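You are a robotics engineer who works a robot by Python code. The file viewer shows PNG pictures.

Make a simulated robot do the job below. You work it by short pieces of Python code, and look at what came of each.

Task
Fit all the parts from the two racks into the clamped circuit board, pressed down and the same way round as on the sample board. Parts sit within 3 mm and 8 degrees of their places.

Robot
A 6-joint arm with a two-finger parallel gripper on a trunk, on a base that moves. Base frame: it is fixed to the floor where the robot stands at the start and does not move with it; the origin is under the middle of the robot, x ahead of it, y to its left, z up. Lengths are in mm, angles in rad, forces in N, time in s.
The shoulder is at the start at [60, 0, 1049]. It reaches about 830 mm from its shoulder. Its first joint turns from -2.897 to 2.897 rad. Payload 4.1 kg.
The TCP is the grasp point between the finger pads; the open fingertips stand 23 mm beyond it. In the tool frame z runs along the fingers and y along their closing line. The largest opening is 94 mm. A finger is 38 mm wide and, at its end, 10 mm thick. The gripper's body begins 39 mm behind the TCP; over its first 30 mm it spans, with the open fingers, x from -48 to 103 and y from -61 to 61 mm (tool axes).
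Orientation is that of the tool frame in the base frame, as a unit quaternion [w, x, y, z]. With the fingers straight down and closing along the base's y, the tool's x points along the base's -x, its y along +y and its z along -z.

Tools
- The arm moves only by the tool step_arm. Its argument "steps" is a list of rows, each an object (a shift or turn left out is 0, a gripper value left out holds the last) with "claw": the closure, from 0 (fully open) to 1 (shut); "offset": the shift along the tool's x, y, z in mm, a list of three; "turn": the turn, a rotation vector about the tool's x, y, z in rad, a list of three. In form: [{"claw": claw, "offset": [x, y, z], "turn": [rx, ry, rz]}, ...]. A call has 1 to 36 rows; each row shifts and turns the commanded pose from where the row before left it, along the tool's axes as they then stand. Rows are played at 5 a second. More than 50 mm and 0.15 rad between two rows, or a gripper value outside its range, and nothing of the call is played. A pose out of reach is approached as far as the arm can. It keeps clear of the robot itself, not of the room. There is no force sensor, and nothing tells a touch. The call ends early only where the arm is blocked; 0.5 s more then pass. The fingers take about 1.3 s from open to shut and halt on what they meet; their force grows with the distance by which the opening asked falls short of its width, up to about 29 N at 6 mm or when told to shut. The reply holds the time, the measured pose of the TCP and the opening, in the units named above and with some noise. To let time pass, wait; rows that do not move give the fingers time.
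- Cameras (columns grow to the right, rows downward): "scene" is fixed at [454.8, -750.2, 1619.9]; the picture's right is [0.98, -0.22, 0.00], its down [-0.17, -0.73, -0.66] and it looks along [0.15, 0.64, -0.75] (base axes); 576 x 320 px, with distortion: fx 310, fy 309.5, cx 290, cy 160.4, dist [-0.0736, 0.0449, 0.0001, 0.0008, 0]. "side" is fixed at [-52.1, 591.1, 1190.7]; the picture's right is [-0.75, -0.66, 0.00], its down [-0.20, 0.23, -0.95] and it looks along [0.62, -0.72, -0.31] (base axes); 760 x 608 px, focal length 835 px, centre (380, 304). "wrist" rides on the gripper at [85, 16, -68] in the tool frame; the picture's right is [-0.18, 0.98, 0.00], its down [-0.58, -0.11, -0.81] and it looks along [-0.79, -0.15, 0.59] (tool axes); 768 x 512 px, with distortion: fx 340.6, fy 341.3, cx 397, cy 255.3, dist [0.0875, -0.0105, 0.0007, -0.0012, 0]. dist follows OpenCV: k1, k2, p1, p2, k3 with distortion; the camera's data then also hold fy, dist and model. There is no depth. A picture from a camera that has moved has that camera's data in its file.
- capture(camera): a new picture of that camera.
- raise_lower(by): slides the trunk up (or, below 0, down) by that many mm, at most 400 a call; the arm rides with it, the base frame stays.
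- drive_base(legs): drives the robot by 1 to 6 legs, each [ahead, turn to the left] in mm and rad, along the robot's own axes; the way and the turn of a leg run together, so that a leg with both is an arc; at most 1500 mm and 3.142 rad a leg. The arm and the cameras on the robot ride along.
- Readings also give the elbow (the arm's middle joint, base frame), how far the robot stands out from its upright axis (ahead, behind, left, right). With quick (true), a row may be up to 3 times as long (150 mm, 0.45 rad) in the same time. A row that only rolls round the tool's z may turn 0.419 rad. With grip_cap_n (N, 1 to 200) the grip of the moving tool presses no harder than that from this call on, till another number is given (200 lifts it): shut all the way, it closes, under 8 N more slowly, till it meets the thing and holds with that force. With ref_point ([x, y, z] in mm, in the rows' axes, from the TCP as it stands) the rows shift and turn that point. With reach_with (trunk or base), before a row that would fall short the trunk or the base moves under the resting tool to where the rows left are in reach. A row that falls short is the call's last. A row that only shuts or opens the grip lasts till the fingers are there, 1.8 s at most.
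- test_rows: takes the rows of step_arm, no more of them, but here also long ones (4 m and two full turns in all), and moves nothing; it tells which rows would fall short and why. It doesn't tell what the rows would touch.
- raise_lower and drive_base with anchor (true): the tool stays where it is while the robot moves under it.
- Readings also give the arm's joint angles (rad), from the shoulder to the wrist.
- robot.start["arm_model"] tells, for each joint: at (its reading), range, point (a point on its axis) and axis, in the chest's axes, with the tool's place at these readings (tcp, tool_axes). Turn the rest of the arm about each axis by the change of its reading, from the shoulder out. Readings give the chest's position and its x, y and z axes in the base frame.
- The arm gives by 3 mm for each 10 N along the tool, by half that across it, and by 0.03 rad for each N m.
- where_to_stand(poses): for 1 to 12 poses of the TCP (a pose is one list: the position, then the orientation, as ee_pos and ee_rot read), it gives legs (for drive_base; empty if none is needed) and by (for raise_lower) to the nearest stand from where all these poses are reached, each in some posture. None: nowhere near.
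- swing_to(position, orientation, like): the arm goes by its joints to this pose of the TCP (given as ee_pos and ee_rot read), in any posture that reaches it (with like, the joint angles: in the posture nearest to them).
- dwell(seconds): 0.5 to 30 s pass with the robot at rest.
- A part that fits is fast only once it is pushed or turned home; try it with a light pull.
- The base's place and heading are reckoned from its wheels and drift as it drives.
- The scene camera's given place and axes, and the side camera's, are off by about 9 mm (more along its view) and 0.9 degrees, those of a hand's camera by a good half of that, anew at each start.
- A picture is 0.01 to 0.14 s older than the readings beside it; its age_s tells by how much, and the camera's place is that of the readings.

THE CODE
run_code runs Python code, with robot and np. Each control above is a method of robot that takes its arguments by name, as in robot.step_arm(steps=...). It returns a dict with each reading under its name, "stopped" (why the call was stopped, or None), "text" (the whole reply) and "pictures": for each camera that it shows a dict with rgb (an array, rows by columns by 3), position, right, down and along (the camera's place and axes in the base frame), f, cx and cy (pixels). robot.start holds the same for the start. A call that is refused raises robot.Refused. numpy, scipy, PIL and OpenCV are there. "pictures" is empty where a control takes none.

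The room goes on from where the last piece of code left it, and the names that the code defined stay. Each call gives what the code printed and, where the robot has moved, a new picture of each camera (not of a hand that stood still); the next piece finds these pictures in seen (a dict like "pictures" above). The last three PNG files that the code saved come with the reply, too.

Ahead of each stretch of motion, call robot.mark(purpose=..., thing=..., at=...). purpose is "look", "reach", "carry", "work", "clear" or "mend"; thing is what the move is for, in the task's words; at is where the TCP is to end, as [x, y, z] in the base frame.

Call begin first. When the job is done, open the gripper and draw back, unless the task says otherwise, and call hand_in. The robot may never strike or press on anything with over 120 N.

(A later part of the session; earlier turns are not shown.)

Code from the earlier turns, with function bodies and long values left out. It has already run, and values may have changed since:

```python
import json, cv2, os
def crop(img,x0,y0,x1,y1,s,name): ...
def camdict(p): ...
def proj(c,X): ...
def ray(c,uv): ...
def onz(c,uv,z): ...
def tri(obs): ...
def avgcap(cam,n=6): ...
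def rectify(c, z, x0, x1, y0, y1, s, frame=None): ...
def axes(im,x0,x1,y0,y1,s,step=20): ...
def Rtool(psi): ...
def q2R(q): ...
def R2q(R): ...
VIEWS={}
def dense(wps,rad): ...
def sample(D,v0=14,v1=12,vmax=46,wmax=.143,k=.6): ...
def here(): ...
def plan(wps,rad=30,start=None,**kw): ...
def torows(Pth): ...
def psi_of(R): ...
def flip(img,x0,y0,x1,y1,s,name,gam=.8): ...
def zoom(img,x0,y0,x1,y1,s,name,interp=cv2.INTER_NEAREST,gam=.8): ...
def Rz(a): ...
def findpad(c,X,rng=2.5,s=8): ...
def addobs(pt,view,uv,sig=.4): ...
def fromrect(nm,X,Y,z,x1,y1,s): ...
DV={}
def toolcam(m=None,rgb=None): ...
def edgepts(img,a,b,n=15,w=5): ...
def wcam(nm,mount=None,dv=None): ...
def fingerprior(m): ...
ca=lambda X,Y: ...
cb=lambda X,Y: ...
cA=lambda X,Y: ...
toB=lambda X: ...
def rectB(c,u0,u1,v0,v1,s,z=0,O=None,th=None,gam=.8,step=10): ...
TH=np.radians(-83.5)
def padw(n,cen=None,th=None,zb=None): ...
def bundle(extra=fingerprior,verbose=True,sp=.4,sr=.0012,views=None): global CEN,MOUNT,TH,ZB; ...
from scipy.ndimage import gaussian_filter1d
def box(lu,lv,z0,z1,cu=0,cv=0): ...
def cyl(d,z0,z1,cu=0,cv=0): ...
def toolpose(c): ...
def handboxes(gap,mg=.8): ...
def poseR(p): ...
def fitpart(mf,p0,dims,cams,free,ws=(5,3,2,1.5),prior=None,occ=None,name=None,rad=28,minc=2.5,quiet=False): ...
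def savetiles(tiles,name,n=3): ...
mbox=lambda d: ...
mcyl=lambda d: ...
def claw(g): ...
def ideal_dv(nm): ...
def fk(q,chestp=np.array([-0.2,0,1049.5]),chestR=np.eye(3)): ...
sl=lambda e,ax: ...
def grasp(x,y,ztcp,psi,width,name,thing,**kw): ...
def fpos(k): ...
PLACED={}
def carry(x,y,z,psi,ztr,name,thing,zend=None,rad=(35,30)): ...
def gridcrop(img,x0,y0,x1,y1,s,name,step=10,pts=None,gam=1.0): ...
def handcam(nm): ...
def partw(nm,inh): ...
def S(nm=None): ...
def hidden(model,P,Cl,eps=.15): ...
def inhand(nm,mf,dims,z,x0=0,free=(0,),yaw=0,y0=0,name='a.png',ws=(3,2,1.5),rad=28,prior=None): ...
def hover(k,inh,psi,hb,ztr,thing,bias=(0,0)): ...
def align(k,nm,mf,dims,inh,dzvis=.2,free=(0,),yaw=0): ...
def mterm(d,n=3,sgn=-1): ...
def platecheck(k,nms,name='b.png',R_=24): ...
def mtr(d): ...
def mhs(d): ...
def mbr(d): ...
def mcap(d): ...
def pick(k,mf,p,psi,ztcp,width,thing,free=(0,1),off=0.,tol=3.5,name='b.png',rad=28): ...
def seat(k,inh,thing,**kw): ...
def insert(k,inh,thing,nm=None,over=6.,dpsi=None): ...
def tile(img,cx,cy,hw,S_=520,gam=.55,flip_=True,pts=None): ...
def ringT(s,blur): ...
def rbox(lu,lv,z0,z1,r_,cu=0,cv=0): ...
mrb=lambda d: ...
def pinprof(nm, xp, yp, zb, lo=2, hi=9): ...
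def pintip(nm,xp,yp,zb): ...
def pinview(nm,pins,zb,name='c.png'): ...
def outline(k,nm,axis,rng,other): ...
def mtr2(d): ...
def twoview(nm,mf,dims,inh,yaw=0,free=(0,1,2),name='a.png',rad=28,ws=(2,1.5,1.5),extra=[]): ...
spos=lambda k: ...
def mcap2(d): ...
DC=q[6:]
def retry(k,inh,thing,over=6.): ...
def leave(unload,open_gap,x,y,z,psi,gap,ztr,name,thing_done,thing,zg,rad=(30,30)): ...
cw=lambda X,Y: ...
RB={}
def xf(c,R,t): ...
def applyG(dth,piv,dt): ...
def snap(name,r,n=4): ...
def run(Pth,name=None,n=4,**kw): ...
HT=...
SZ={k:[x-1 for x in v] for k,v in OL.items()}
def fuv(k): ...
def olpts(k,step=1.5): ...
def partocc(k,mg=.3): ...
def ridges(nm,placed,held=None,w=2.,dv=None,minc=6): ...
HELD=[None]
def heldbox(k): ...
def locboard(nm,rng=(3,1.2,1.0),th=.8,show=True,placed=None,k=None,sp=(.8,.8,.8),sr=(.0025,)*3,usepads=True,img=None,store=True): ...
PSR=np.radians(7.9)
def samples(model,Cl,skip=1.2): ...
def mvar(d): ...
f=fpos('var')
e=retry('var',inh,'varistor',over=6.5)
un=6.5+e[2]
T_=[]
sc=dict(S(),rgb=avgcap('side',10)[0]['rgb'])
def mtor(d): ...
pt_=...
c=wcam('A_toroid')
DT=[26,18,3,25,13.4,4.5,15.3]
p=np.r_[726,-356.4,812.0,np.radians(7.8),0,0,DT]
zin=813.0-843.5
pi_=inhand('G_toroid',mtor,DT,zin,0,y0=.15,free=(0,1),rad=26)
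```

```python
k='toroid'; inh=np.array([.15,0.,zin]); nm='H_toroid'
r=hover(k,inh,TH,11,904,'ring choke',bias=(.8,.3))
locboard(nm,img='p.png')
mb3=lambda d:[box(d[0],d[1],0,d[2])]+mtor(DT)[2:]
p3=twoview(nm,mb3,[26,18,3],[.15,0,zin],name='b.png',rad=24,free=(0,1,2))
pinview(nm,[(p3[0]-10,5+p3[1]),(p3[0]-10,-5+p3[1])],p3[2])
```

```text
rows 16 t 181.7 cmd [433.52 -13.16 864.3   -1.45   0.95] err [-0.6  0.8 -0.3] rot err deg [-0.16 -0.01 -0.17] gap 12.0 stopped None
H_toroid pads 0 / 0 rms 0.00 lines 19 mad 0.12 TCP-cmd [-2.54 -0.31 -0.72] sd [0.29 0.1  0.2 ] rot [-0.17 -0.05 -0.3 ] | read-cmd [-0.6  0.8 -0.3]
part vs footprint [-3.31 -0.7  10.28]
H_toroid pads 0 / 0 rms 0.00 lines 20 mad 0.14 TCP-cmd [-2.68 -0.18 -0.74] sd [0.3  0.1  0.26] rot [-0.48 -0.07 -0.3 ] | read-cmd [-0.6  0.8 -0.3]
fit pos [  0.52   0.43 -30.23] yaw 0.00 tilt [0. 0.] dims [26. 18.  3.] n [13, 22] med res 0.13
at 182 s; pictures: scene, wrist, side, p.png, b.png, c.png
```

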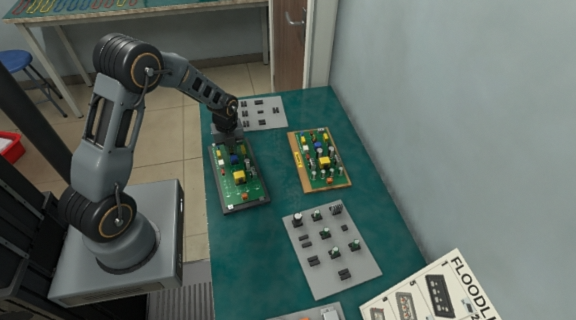

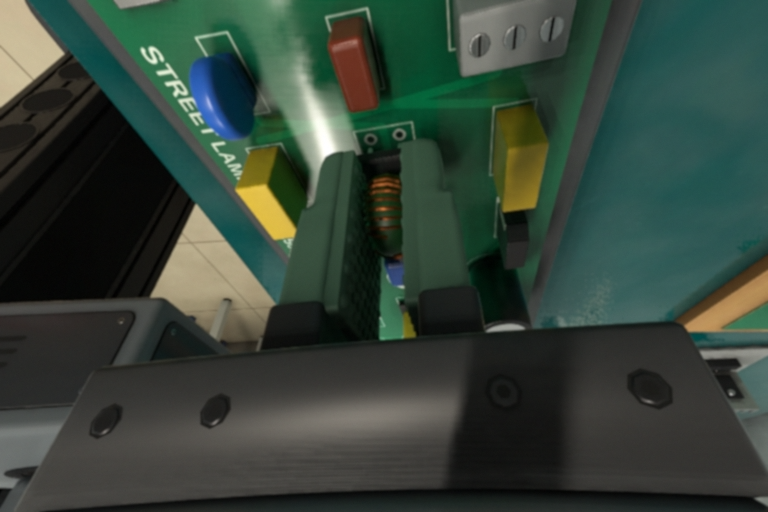

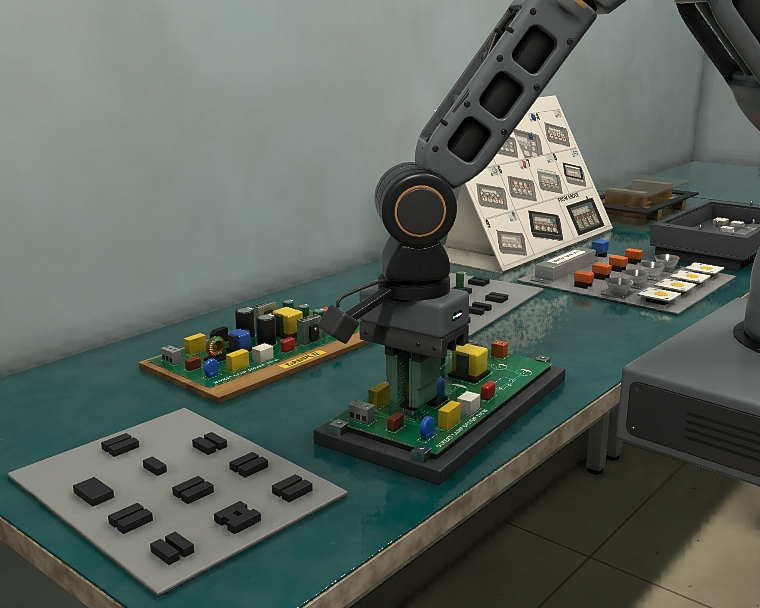

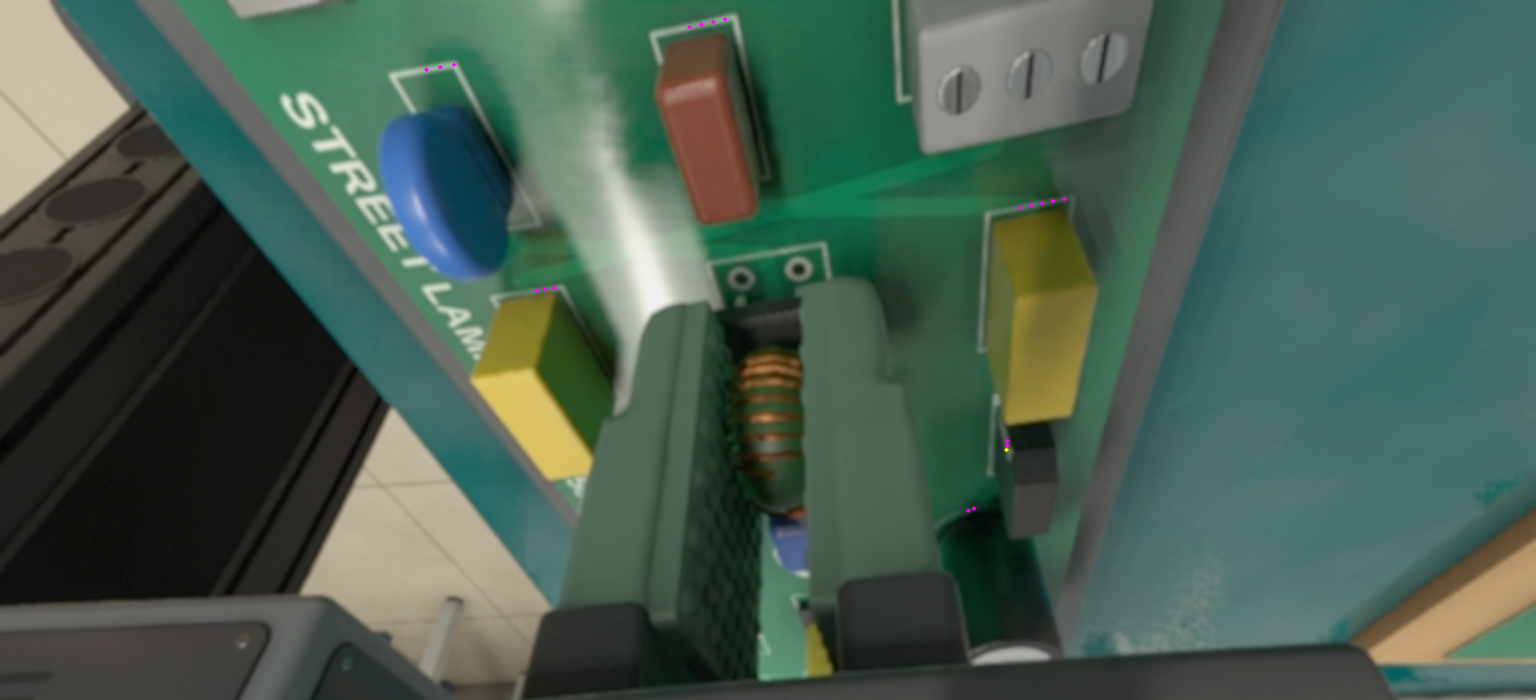

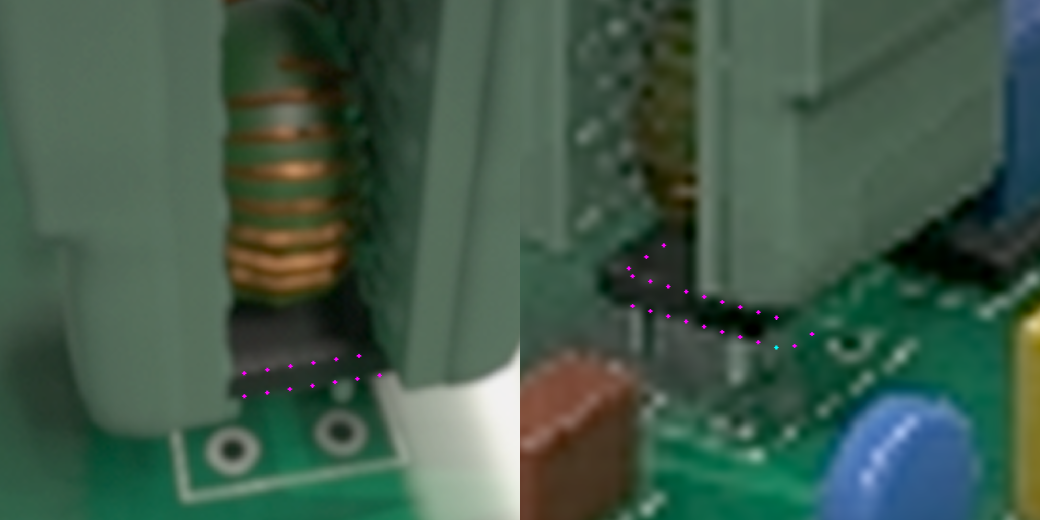

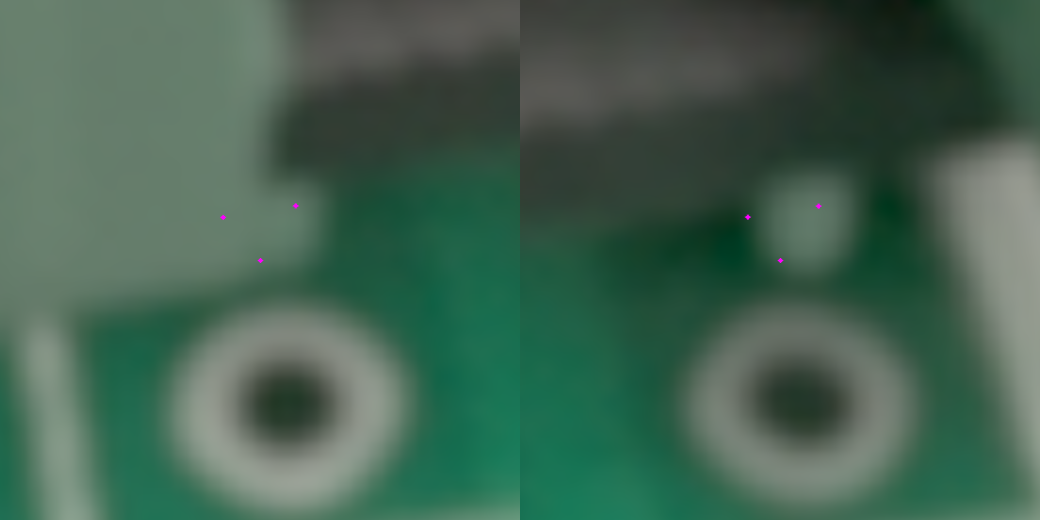

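```python
def initdv(nm):
    DV[nm]=np.zeros(6); Rt,T=toolpose(wcam(nm)); cm=VIEWS[nm]['cmd']; print('cam-based TCP-cmd',np.round(T-cm[:3],2))
    DV[nm][:2]=cm[:2]+[.7,.3]-T[:2]
initdv(nm); c=wcam(nm)
for n in ['toroid0','toroid2']: print(n,findpad(c,padw(n),3),padw(n))
locboard(nm,img='p.png')
```

```text
cam-based TCP-cmd [-2.51 -0.07 -0.33]
toroid0 (array([438.00255483,  -2.43728007, 822.79856409]), array([398.94243868, 134.17719091]), np.float32(0.9564287)) [438.13493968  -2.48723353 822.79856409]
toroid2 (array([428.00940235,  -3.66790351, 822.79856409]), array([370.16957105, 138.98837988]), np.float32(0.94621223)) [428.20396618  -3.66016373 822.79856409]
H_toroid pads 1 / 1 rms 0.12 lines 87 mad 0.12 TCP-cmd [ 0.72 -0.01 -0.84] sd [0.06 0.06 0.05] rot [-0.11 -0.04 -0.3 ] | read-cmd [-0.6  0.8 -0.3]
at 182 s; pictures: p.png
```

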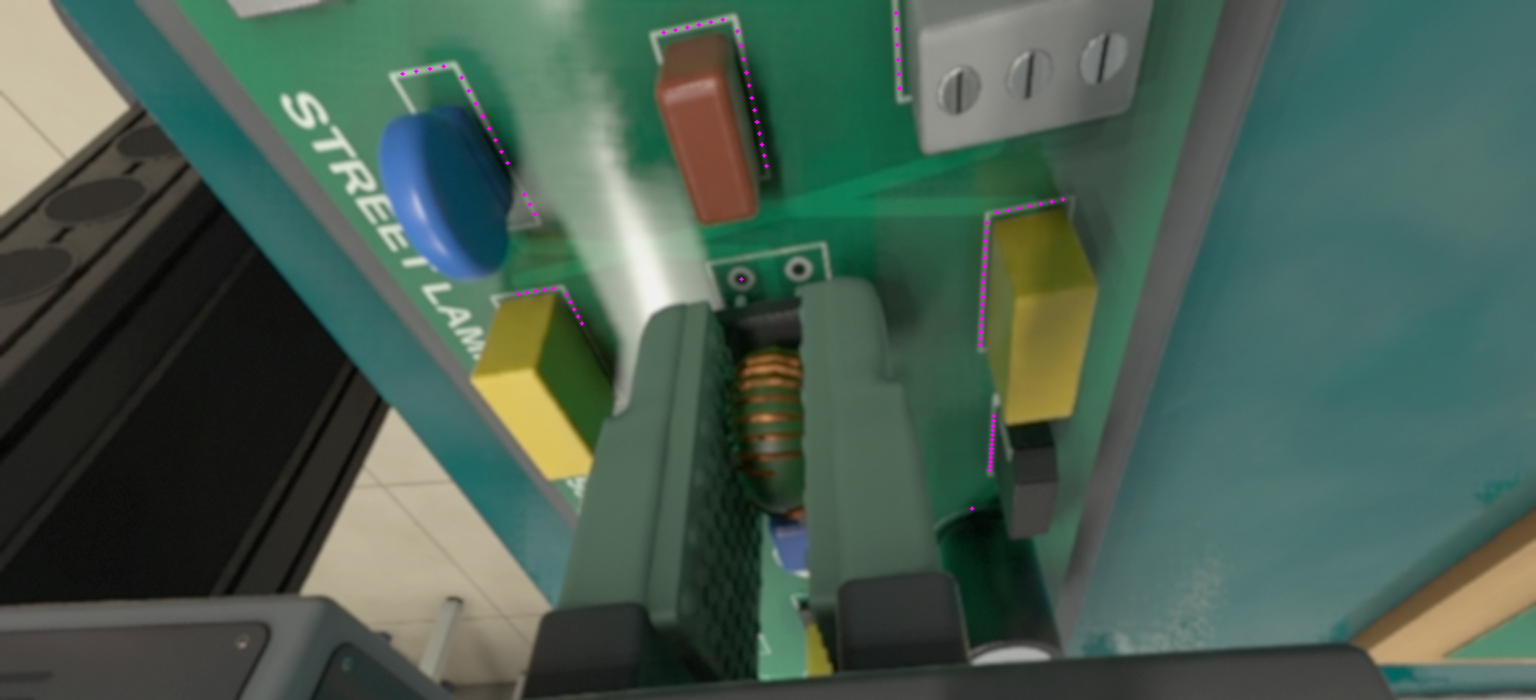

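```python
snap1=snap
def snap(name,r,n=4):
    snap1(name,r,n); c=VIEWS[name]; Rt,T=toolpose(wcam(name)); d=np.r_[c['cmd'][:2]+[.8,.3]-T[:2],(c['T'][2]-T[2])/2]; c['C']=c['C']+d
def heldbox(k): return box(2*SZ[k][0]+2,2*SZ[k][-1]+2,HELD[0]-1 if HELD[0] else -40,10) if k[:2]!='hs' else box(34,26,HELD[0]-1,10)
# the tool frame's z points down, so the held part spans z from -10 to its bottom
def heldbox(k): return box(2*SZ[k][0]+2,2*SZ[k][-1]+2+(12 if k[:2]=='hs' else 0),-10,-HELD[0]+1.5)
HELD[0]=zin
locboard(nm)
p3=twoview(nm,mb3,[26,18,3],[.15,0,zin],name='b.png',rad=24,free=(0,1,2))
hc=handcam(nm); 
def pinedge(nm,xp,yp,z):
    hc=handcam(nm); yy=np.arange(-2,2.01,.05); pr=0
    for dz in(-.3,0,.3):
        uv=proj(hc,np.c_[0*yy+xp,yp+yy,0*yy+z+dz]).astype(np.float32); pr=pr+cv2.remap(hc['rgb'][...,0].astype(np.float32),uv[None,:,0],uv[None,:,1],cv2.INTER_CUBIC)[0]
    g=gaussian_filter1d(pr,2,order=1); return round(yp+yy[g.argmax()],2),round(yp+yy[g.argmin()],2)
print(pinedge(nm,p3[0]-10,-5,p3[2]-5.2),pinedge(nm,p3[0]-10,5,p3[2]-5.2))
zz,mid,g=pinprof(nm,p3[0]-10,-5,p3[2],5.3,7.1); print('tip',zz[g.argmax()])
# pins in the side picture
sc=dict(S(),rgb=avgcap('side',12)[0]['rgb']); Rt,T=toolpose(wcam(nm)); F=Rt@Rtool(0).T
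pts=np.array([[p3[0]-10,s*5+p3[1],p3[2]-z] for s in(-1,1) for z in(2,6.2)])@F.T+T
savetiles([tile(sc['rgb'],*proj(sc,pts.mean(0)),16,flip_=False,gam=.7,pts=proj(sc,pts))],'c.png')
```

```text
H_toroid pads 1 / 1 rms 0.13 lines 102 mad 0.12 TCP-cmd [ 0.73 -0.02 -0.84] sd [0.05 0.06 0.05] rot [-0.1  -0.04 -0.31] | read-cmd [-0.6  0.8 -0.3]
fit pos [  0.61   0.45 -30.34] yaw 0.00 tilt [0. 0.] dims [26. 18.  3.] n [13, 23] med res 0.18
(np.float64(-6.05), np.float64(-4.3)) (np.float64(4.2), np.float64(6.05))
tip 6.699999999999995
at 182 s; pictures: b.png, c.png
```

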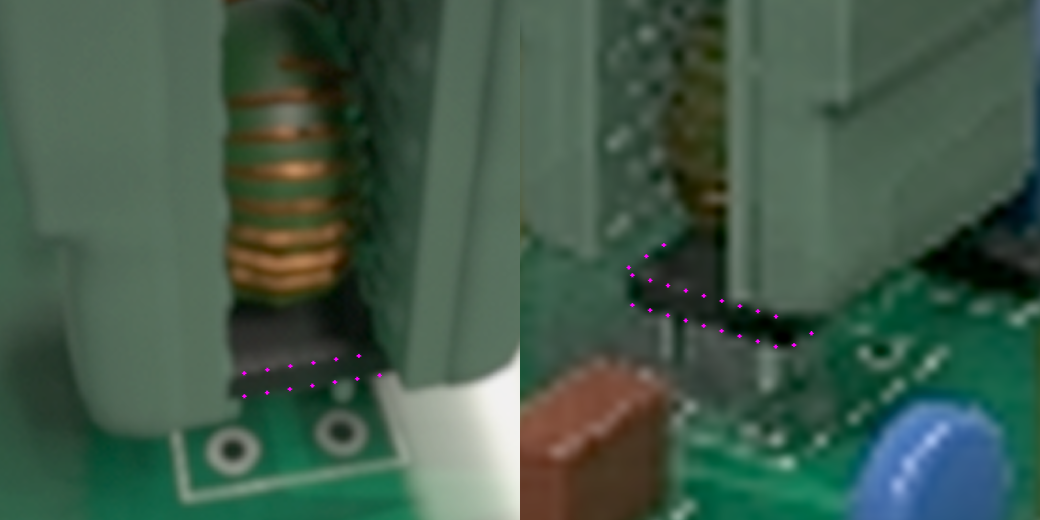

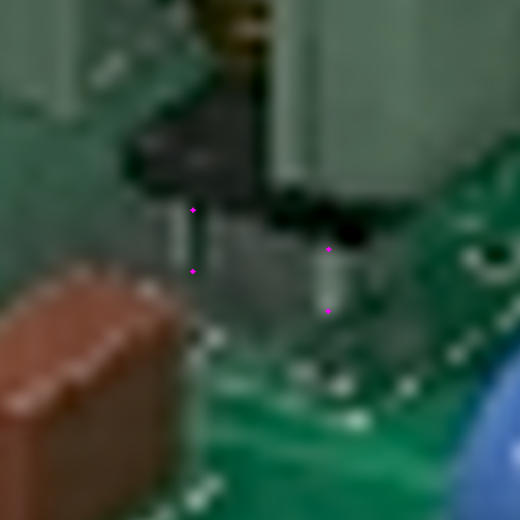

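```python
inh=np.array([.3,0.,-30.4]); print(np.round(partw(nm,inh)-fpos('toroid'),2))
un=seat('toroid',inh,'ring choke',over=6.5); print(un)
```

```text
[-0.04 -0.52 10.26]
rows 4 t 182.7 cmd [433.56 -12.64 855.54  -1.45   0.95] err [0.2 0.6 3.5] rot err deg [-0.09  0.08 -0.15] gap 12.0 stopped None
D_toroid pads 0 / 0 rms 0.00 lines 95 mad 0.12 TCP-cmd [ 0.74 -0.04  2.6 ] sd [0.05 0.05 0.05] rot [-0.08  0.07 -0.31] | read-cmd [0.2 0.6 3.5]
 pins in? [-0.04 -0.02  4.95]
rows 3 t 183.5 cmd [433.56 -12.64 847.54  -1.45   0.95] err [0.4 1.  6.2] rot err deg [ 0.16  0.01 -0.15] gap 12.0 stopped None
P_toroid pads 0 / 0 rms 0.00 lines 91 mad 0.12 TCP-cmd [ 0.67 -0.16  5.69] sd [0.04 0.04 0.05] rot [ 0.14 -0.05 -0.35] | read-cmd [0.4 1.  6.2]
 pressed [-0.05 -0.02  0.03]
6.528913489478441
at 184 s; pictures: scene, wrist, side, p.png
```

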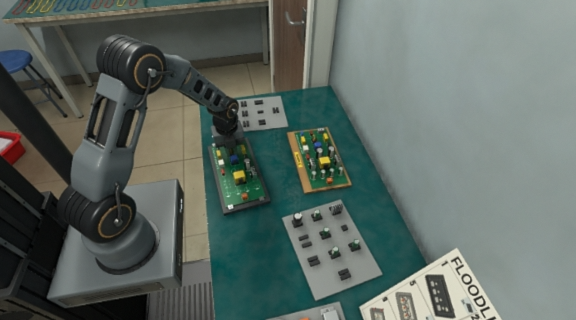

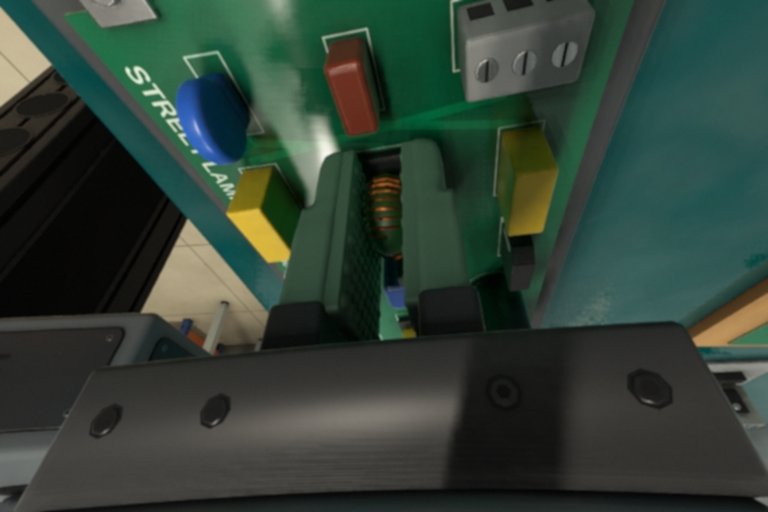

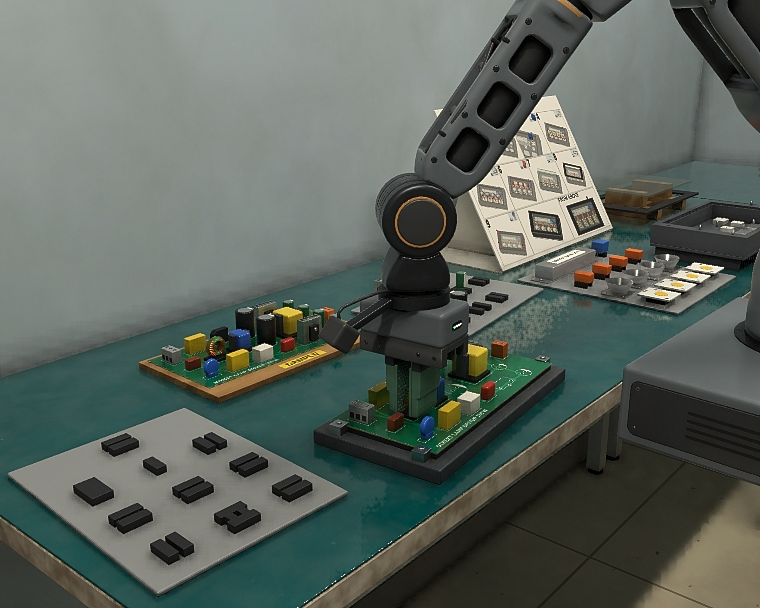

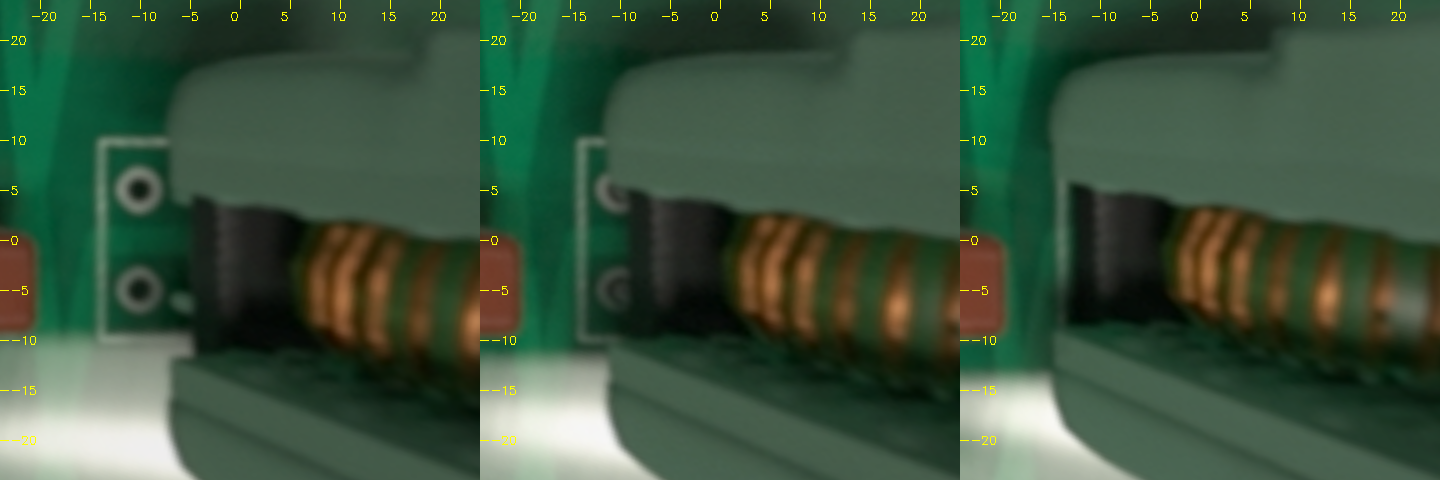

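```python
HT['toroid']=28
pc=fitpart(mcap2,[596.8,-312.2,812,PSR,0,0],DC,[wcam(n) for n in ['B0','A_relay','G_relay']],(0,1,2,3),name='a.png')
r=leave(un,22,pc[0]-.8,pc[1]-.2,890,PSR,38,908,'A_capmid','ring choke','big capacitor',856)
c=wcam('A_capmid'); print(np.round(toolpose(c)[1],2))
pc2=fitpart(mcap2,pc[:6],DC,[c],(0,1,2),name='b.png')
```

```text
fit pos [ 596.28 -313.02  811.95] yaw 7.76 tilt [0. 0.] dims [24.42 36.26 18.56 12.25] n [61, 52, 110] med res 0.45
rows 2 t 184.4 cmd [433.56 -12.64 854.07  -1.45   0.77] err [ 1.9 -0.9  0.4] rot err deg [-0.01  0.16  0.17] gap 22.4 stopped None
rows 14 t 187.8 cmd [ 595.48 -313.22  890.      0.14    0.6 ] err [1.2 0.7 0.7] rot err deg [-0.02  0.23  0.04] gap 38.5 stopped None
[ 596.28 -312.92  889.64]
fit pos [ 595.41 -311.82  811.67] yaw 7.76 tilt [0. 0.] dims [24.42 36.26 18.56 12.25] n [113] med res 0.21
at 188 s; pictures: scene, wrist, side, a.png, b.png
```

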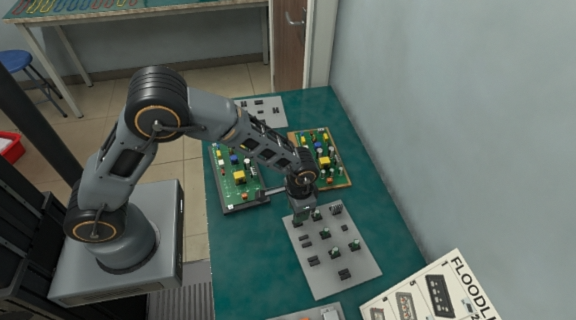

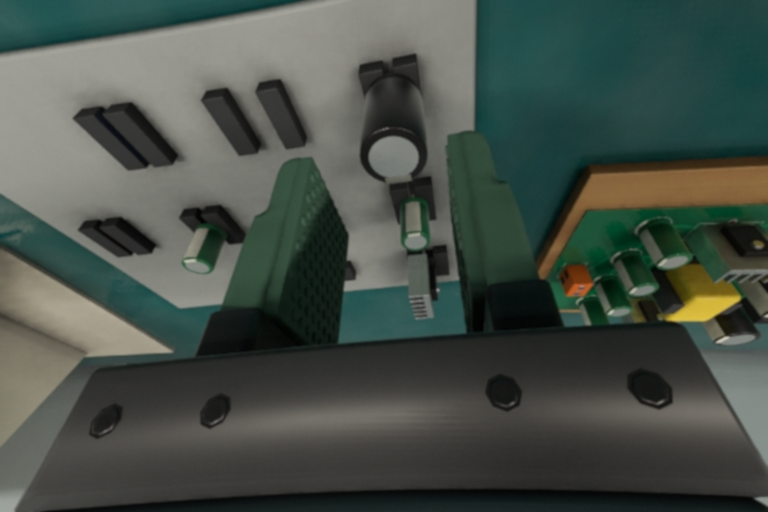

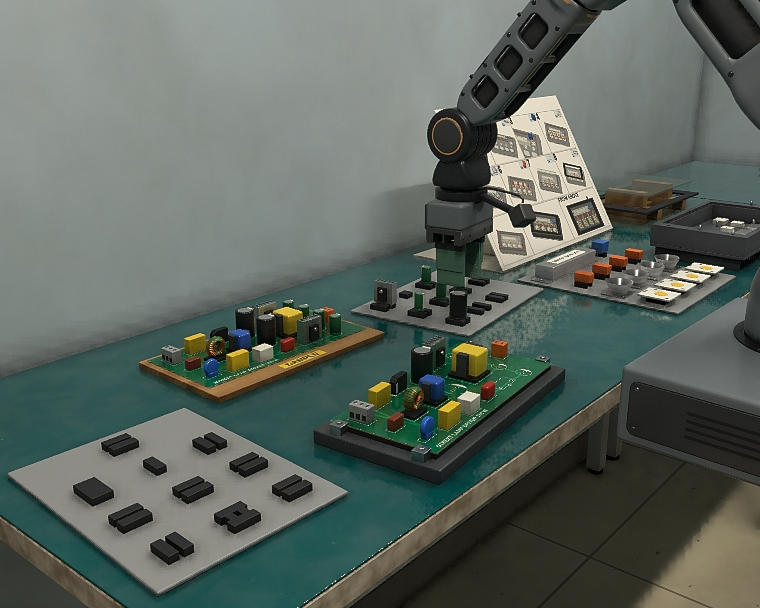

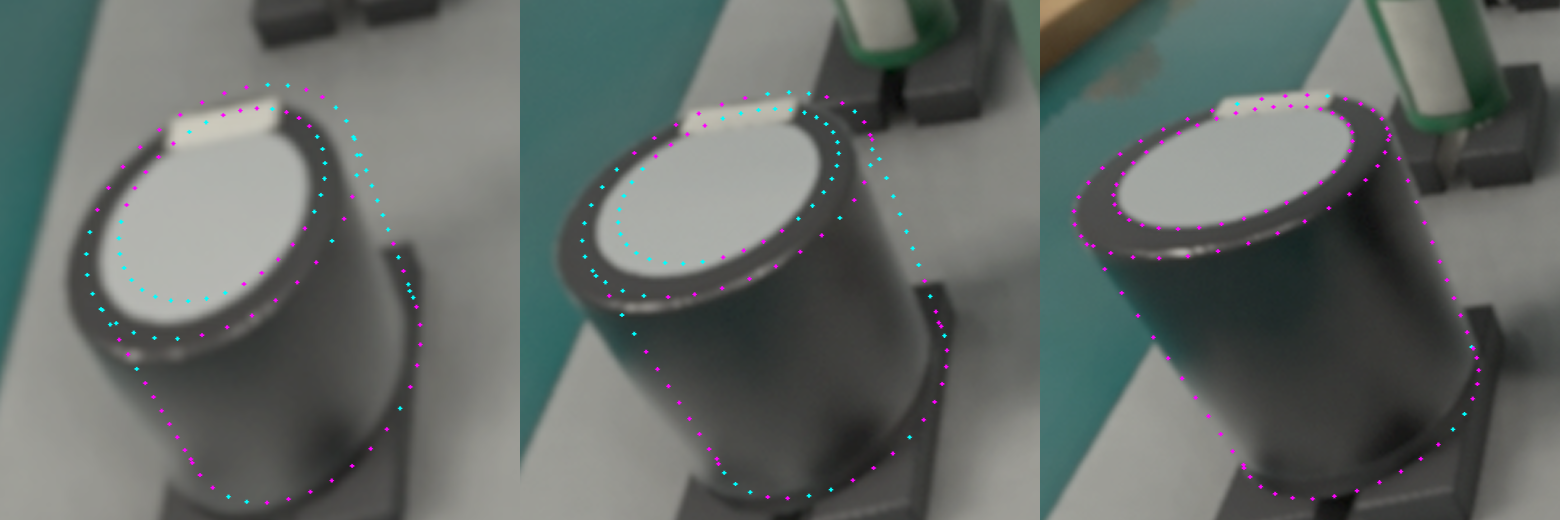

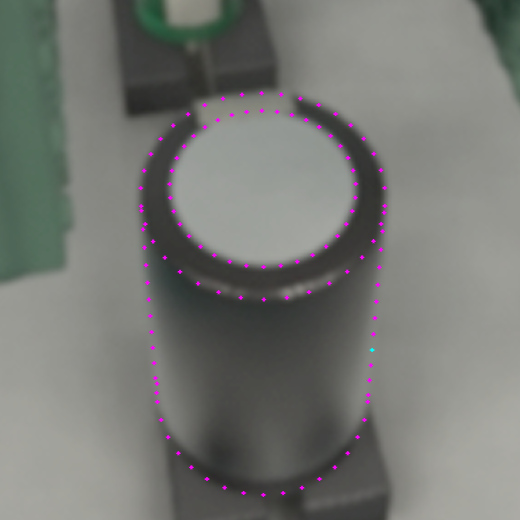

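```python
p=np.r_[595.4,-311.8,811.5,np.radians(7.8),0,0,DC]
q=pick('capmid',mcap2,p,np.radians(7.8),856.,24.6,'big capacitor',free=(0,1,2))
zin=813.1-856; HELD[0]=zin
pi_=inhand('G_capmid',mcap2,DC,zin-.5,0,y0=.15,free=(0,1,2))
hc=handcam('G_capmid')
def topview(c,cen,R_=16,s=16,Rm=np.eye(3),gam=.7):
    U,V=np.meshgrid((np.arange(2*R_*s)+.5)/s-R_,R_-(np.arange(2*R_*s)+.5)/s)
    uv=proj(c,np.stack([V,-U,0*U],-1)@Rm.T+cen).astype(np.float32)
    im=cv2.remap((255*(c['rgb']/255.)**gam).astype(np.uint8),uv[...,0],uv[...,1],cv2.INTER_CUBIC)
    for a in(-5,0,5): cv2.line(im,((R_+a)*s,0),((R_+a)*s,2*R_*s),(255,0,255),1)
    cv2.line(im,(0,R_*s),(2*R_*s,R_*s),(255,0,255),1)
    return im
savetiles([topview(wcam('A_capmid'),q[:3]+[0,0,DC[1]],Rm=Rz(np.radians(7.8))),topview(hc,pi_[:3]+[0,0,DC[1]])],'c.png')
```

```text
fit pos [ 595.41 -311.82  811.67] yaw 7.80 tilt [0. 0.] dims [24.42 36.26 18.56 12.25] n [113] med res 0.17
part - TCP [-0.88  1.1 ]
rows 5 t 189.5 cmd [ 594.61 -312.12  856.      0.14    0.83] err [2.1 0.2 0.2] rot err deg [-0.02  0.23  0.14] gap 23.5 stopped None
fit pos [  2.4   -0.6  -46.79] yaw 0.00 tilt [0. 0.] dims [24.42 36.26 18.56 12.25] n [75] med res 0.37
at 190 s; pictures: scene, wrist, side, b.png, a.png, c.png
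```

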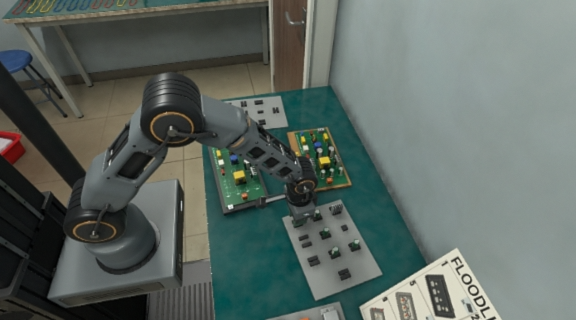

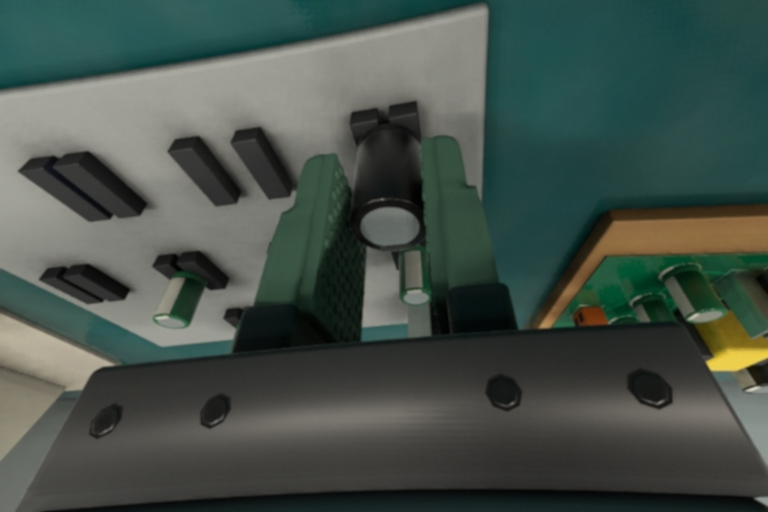

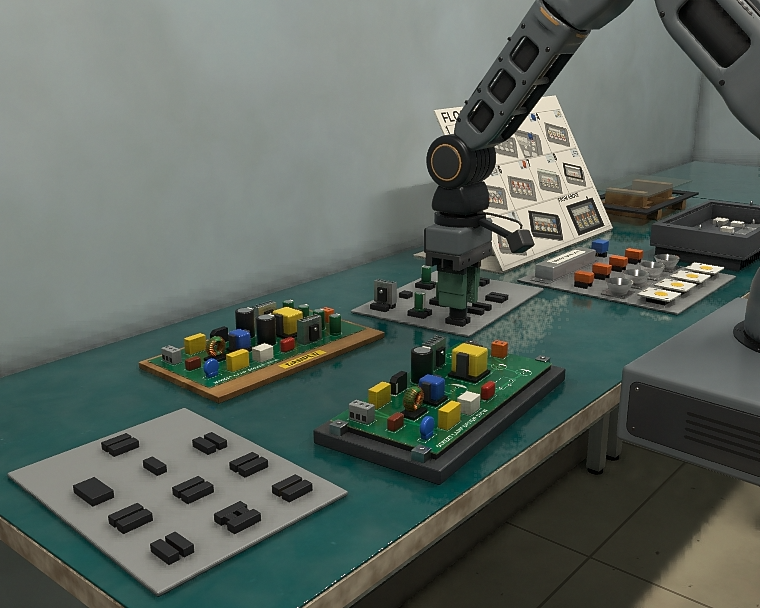

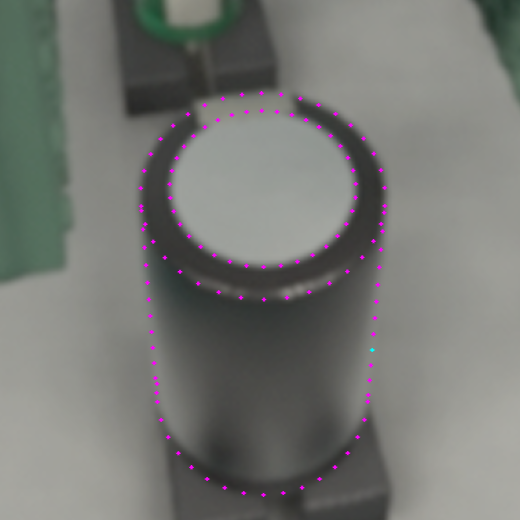

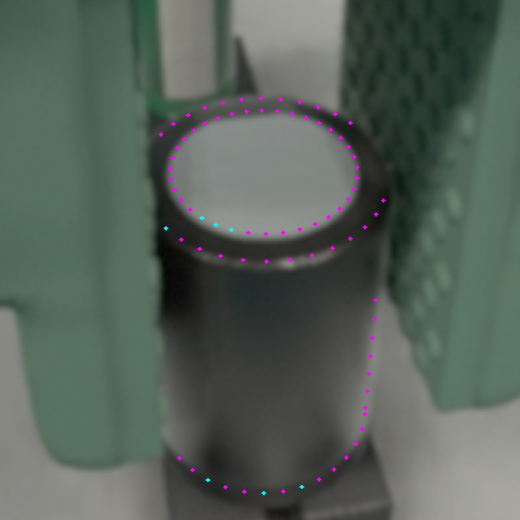

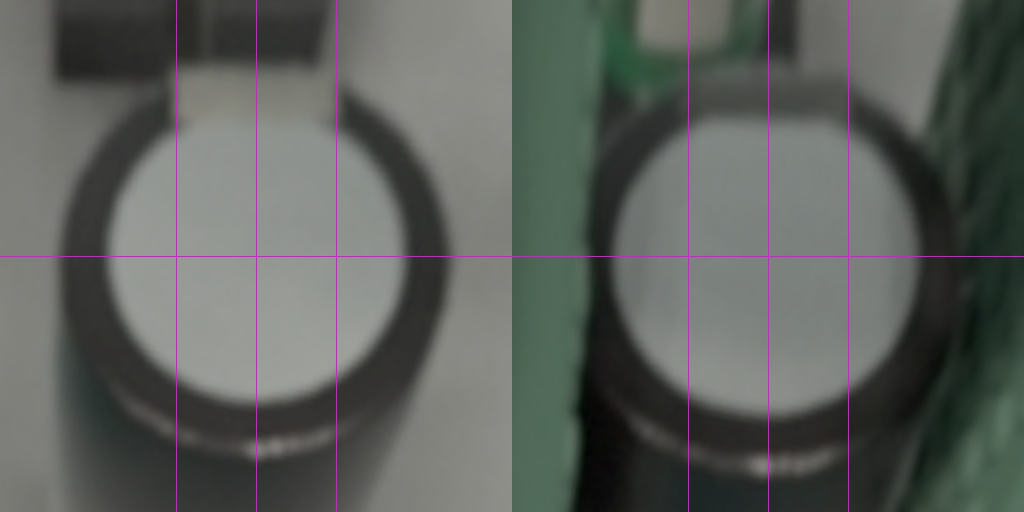

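```python
for z0 in(-43.4,-44.0):
    pi_=inhand('G_capmid',mcap2,DC,z0,-.3,y0=.15,free=(0,1),ws=(5,3,2,1.5))
pi_=inhand('G_capmid',mcap2,DC,pi_[2],pi_[0],y0=pi_[1],free=(0,1,2),ws=(2,1.5,1.5))
pf=inhand('G_capfar',mcap2,DC,-43.4,0,y0=.15,free=(0,1,2),ws=(3,2,1.5),yaw=np.pi,name='b.png')
print(np.round(partw('P_capfar',pf[:3])-fpos('capfar'),2))
```

```text
fit pos [ -1.78   0.4  -43.4 ] yaw 0.00 tilt [0. 0.] dims [24.42 36.26 18.56 12.25] n [83] med res 0.54
fit pos [ -1.19   0.2  -44.  ] yaw 0.00 tilt [0. 0.] dims [24.42 36.26 18.56 12.25] n [86] med res 0.27
fit pos [ -0.68   0.12 -44.51] yaw 0.00 tilt [0. 0.] dims [24.42 36.26 18.56 12.25] n [87] med res 0.22
fit pos [  0.79   0.06 -43.89] yaw 180.00 tilt [0. 0.] dims [24.42 36.26 18.56 12.25] n [96] med res 0.23
[ 0.01  0.43 -0.47]
at 190 s; pictures: a.png, b.png
```

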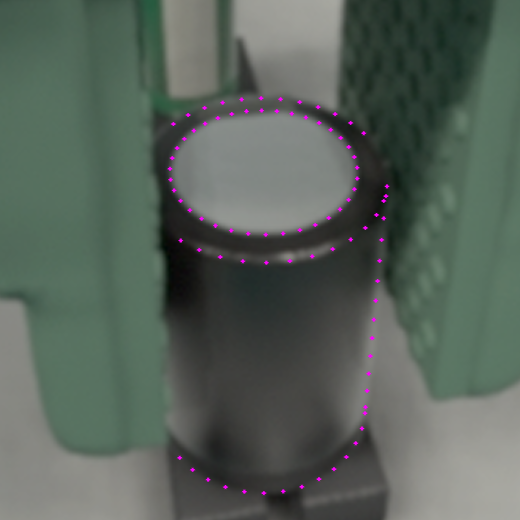

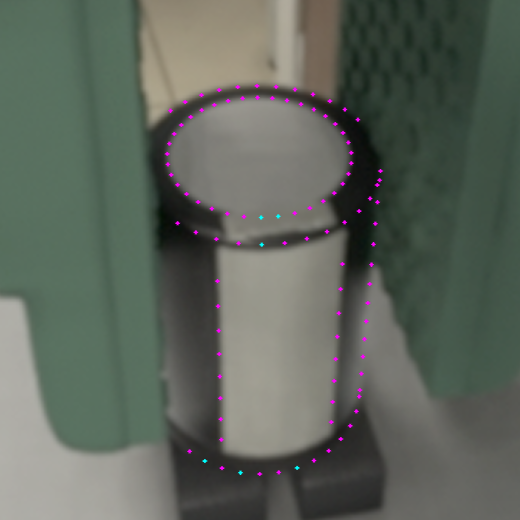

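```python
k='capmid'; zin=-44.0; HELD[0]=zin; inh=np.array([-.8,.12,zin]); nm='H_capmid'
r=hover(k,inh,TH,12,923,'big capacitor',bias=(.7,.0))
locboard(nm,img='p.png')
p1=inhand(nm,mcap2,DC,-44.5,-.7,y0=.12,free=(0,1,2),ws=(2,1.5,1.5))
p3=twoview(nm,mcap2,DC,p1[:3],name='b.png',rad=28,free=(0,1,2))
```

```text
rows 15 t 193.0 cmd [438.8  -91.8  878.8   -1.45   0.83] err [ 1.1  1.2 -0.7] rot err deg [0.   0.   0.15] gap 23.5 stopped None
H_capmid pads 0 / 0 rms 0.00 lines 48 mad 0.01 TCP-cmd [ 1.79  0.22 -0.55] sd [0.12 0.14 0.09] rot [ 0.01 -0.08 -0.12] | read-cmd [ 1.1  1.2 -0.7]
part vs footprint [ 1.15  0.23 11.45]
H_capmid pads 0 / 0 rms 0.00 lines 48 mad 0.02 TCP-cmd [ 1.81  0.22 -0.55] sd [0.12 0.14 0.09] rot [ 0.   -0.06 -0.12] | read-cmd [ 1.1  1.2 -0.7]
fit pos [ -0.48   0.04 -44.58] yaw 0.00 tilt [0. 0.] dims [24.42 36.26 18.56 12.25] n [87] med res 0.16
fit pos [ -0.54   0.05 -44.51] yaw 0.00 tilt [0. 0.] dims [24.42 36.26 18.56 12.25] n [87, 71] med res 0.25
at 193 s; pictures: scene, wrist, side, p.png, a.png, b.png
```

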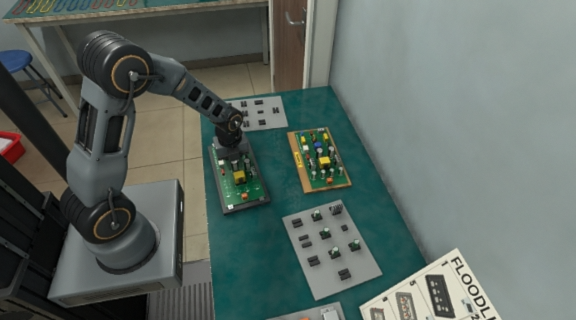

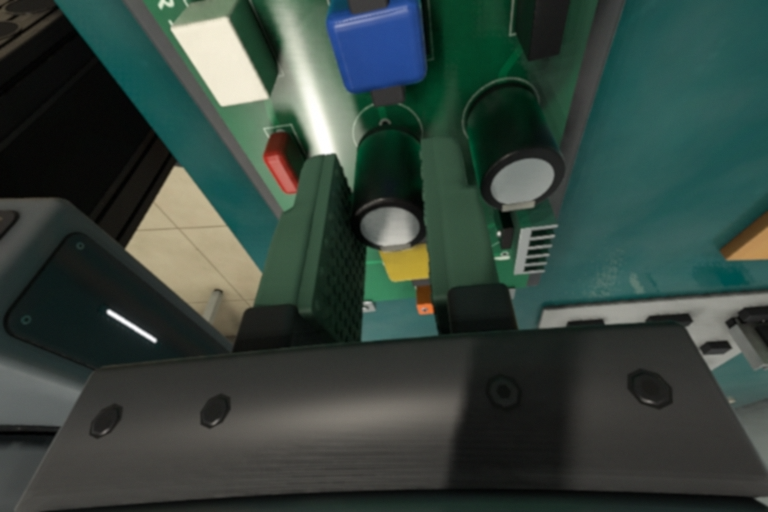

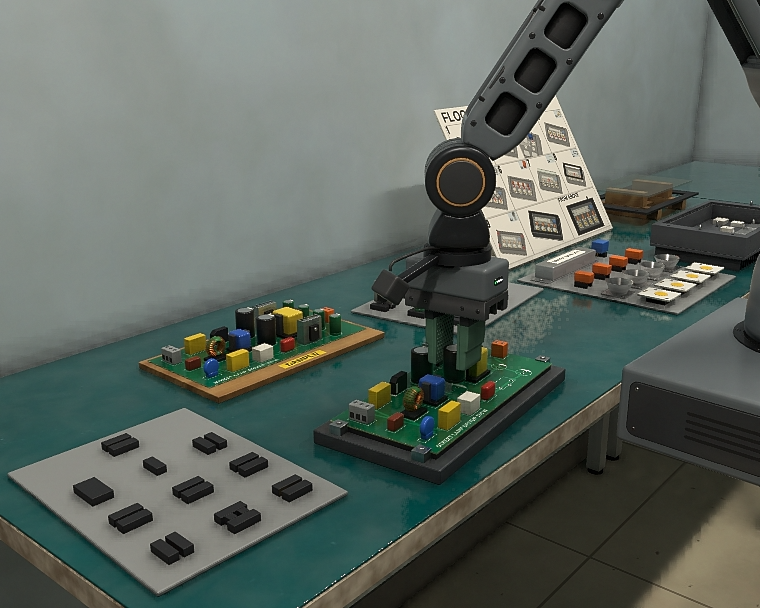

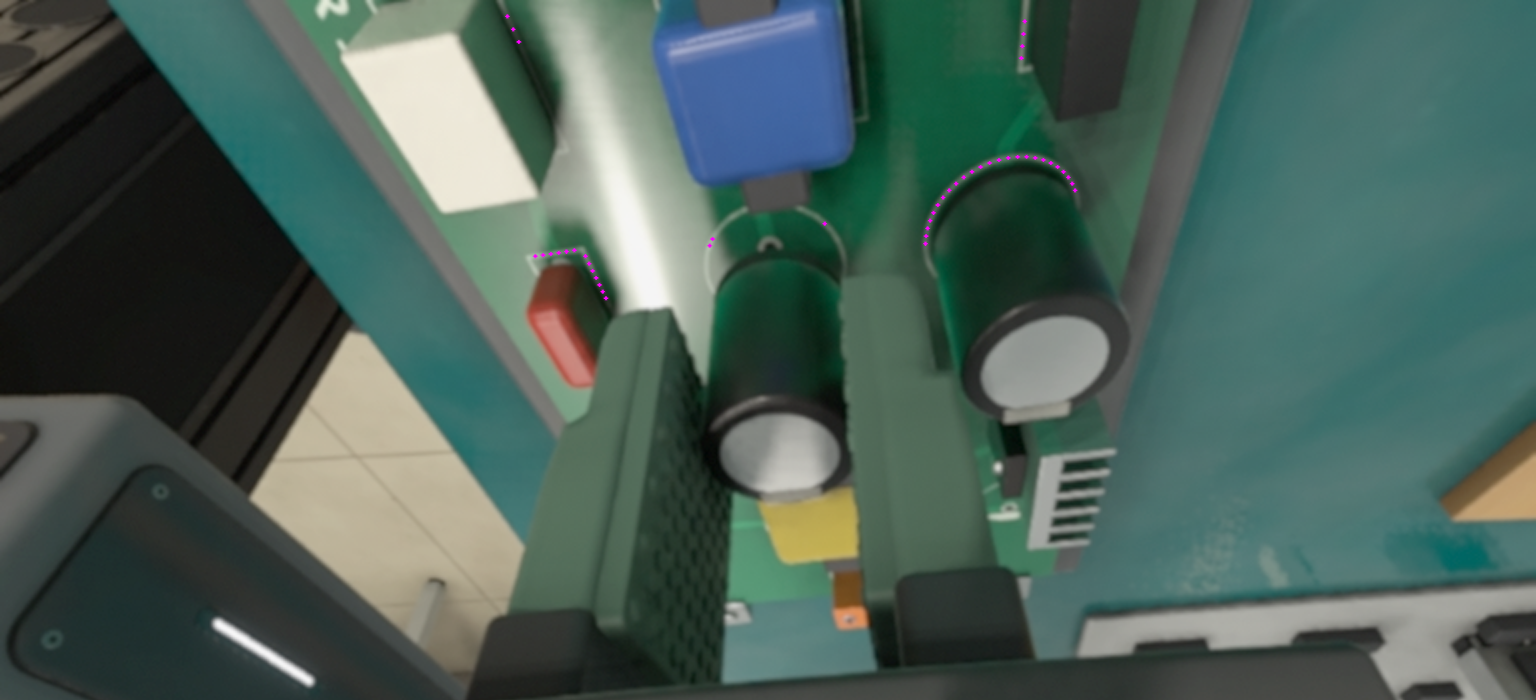

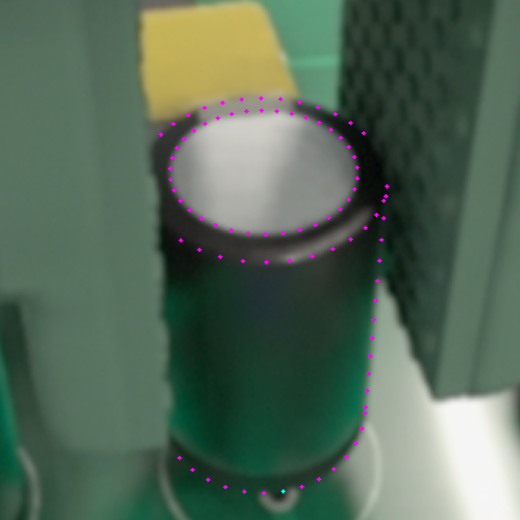

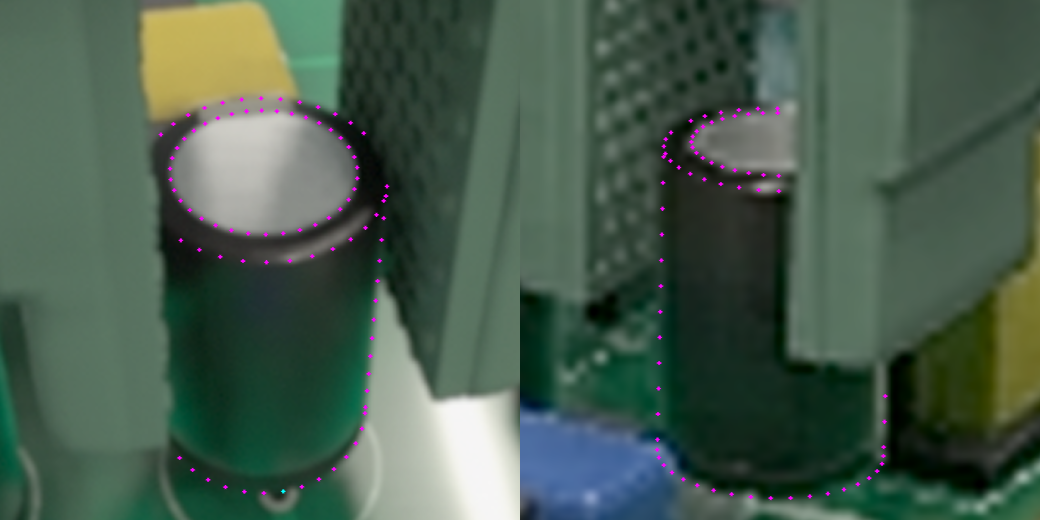

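```python
def heldbox(k):
    if len(SZ[k])==1: return cyl(2*SZ[k][0]+2,-10,-HELD[0]+1.)
    return box(2*SZ[k][0]+2,2*SZ[k][-1]+2+(12 if k[:2]=='hs' else 0),-10,-HELD[0]+1.5)
partocc0=partocc
def partocc(k,mg=.3):
    u,v=fuv(k)
    if k=='blue': return [box(28+2*mg,26+2*mg,0,4,u,v),box(28+2*mg,8+2*mg,0,23,u,v),box(19+2*mg,23+2*mg,0,25.5,u,v)]
    if k=='trafo': return [box(40+2*mg,36+2*mg,0,4,u,v),box(40+2*mg,13+2*mg,0,30,u,v),box(28+2*mg,34+2*mg,0,31.5,u,v)]
    return partocc0(k,mg)
VIEWS[nm]['rgb']=avgcap('wrist',10)[0]['rgb']
locboard(nm,img='p.png')
inh=np.array([-.65,.07,-44.0]); print(np.round(partw(nm,inh)-fpos(k),2))
platecheck(k,[nm],'b.png',R_=20)
savetiles([topview(handcam(nm),p3[:3]+[0,0,DC[1]])],'c.png')
```

```text
H_capmid pads 0 / 0 rms 0.00 lines 66 mad 0.00 TCP-cmd [ 1.78  0.19 -0.57] sd [0.11 0.13 0.09] rot [ 0.03 -0.09 -0.11] | read-cmd [ 1.1  1.2 -0.7]
[ 1.12  0.06 11.43]
at 193 s; pictures: p.png, b.png, c.png
```

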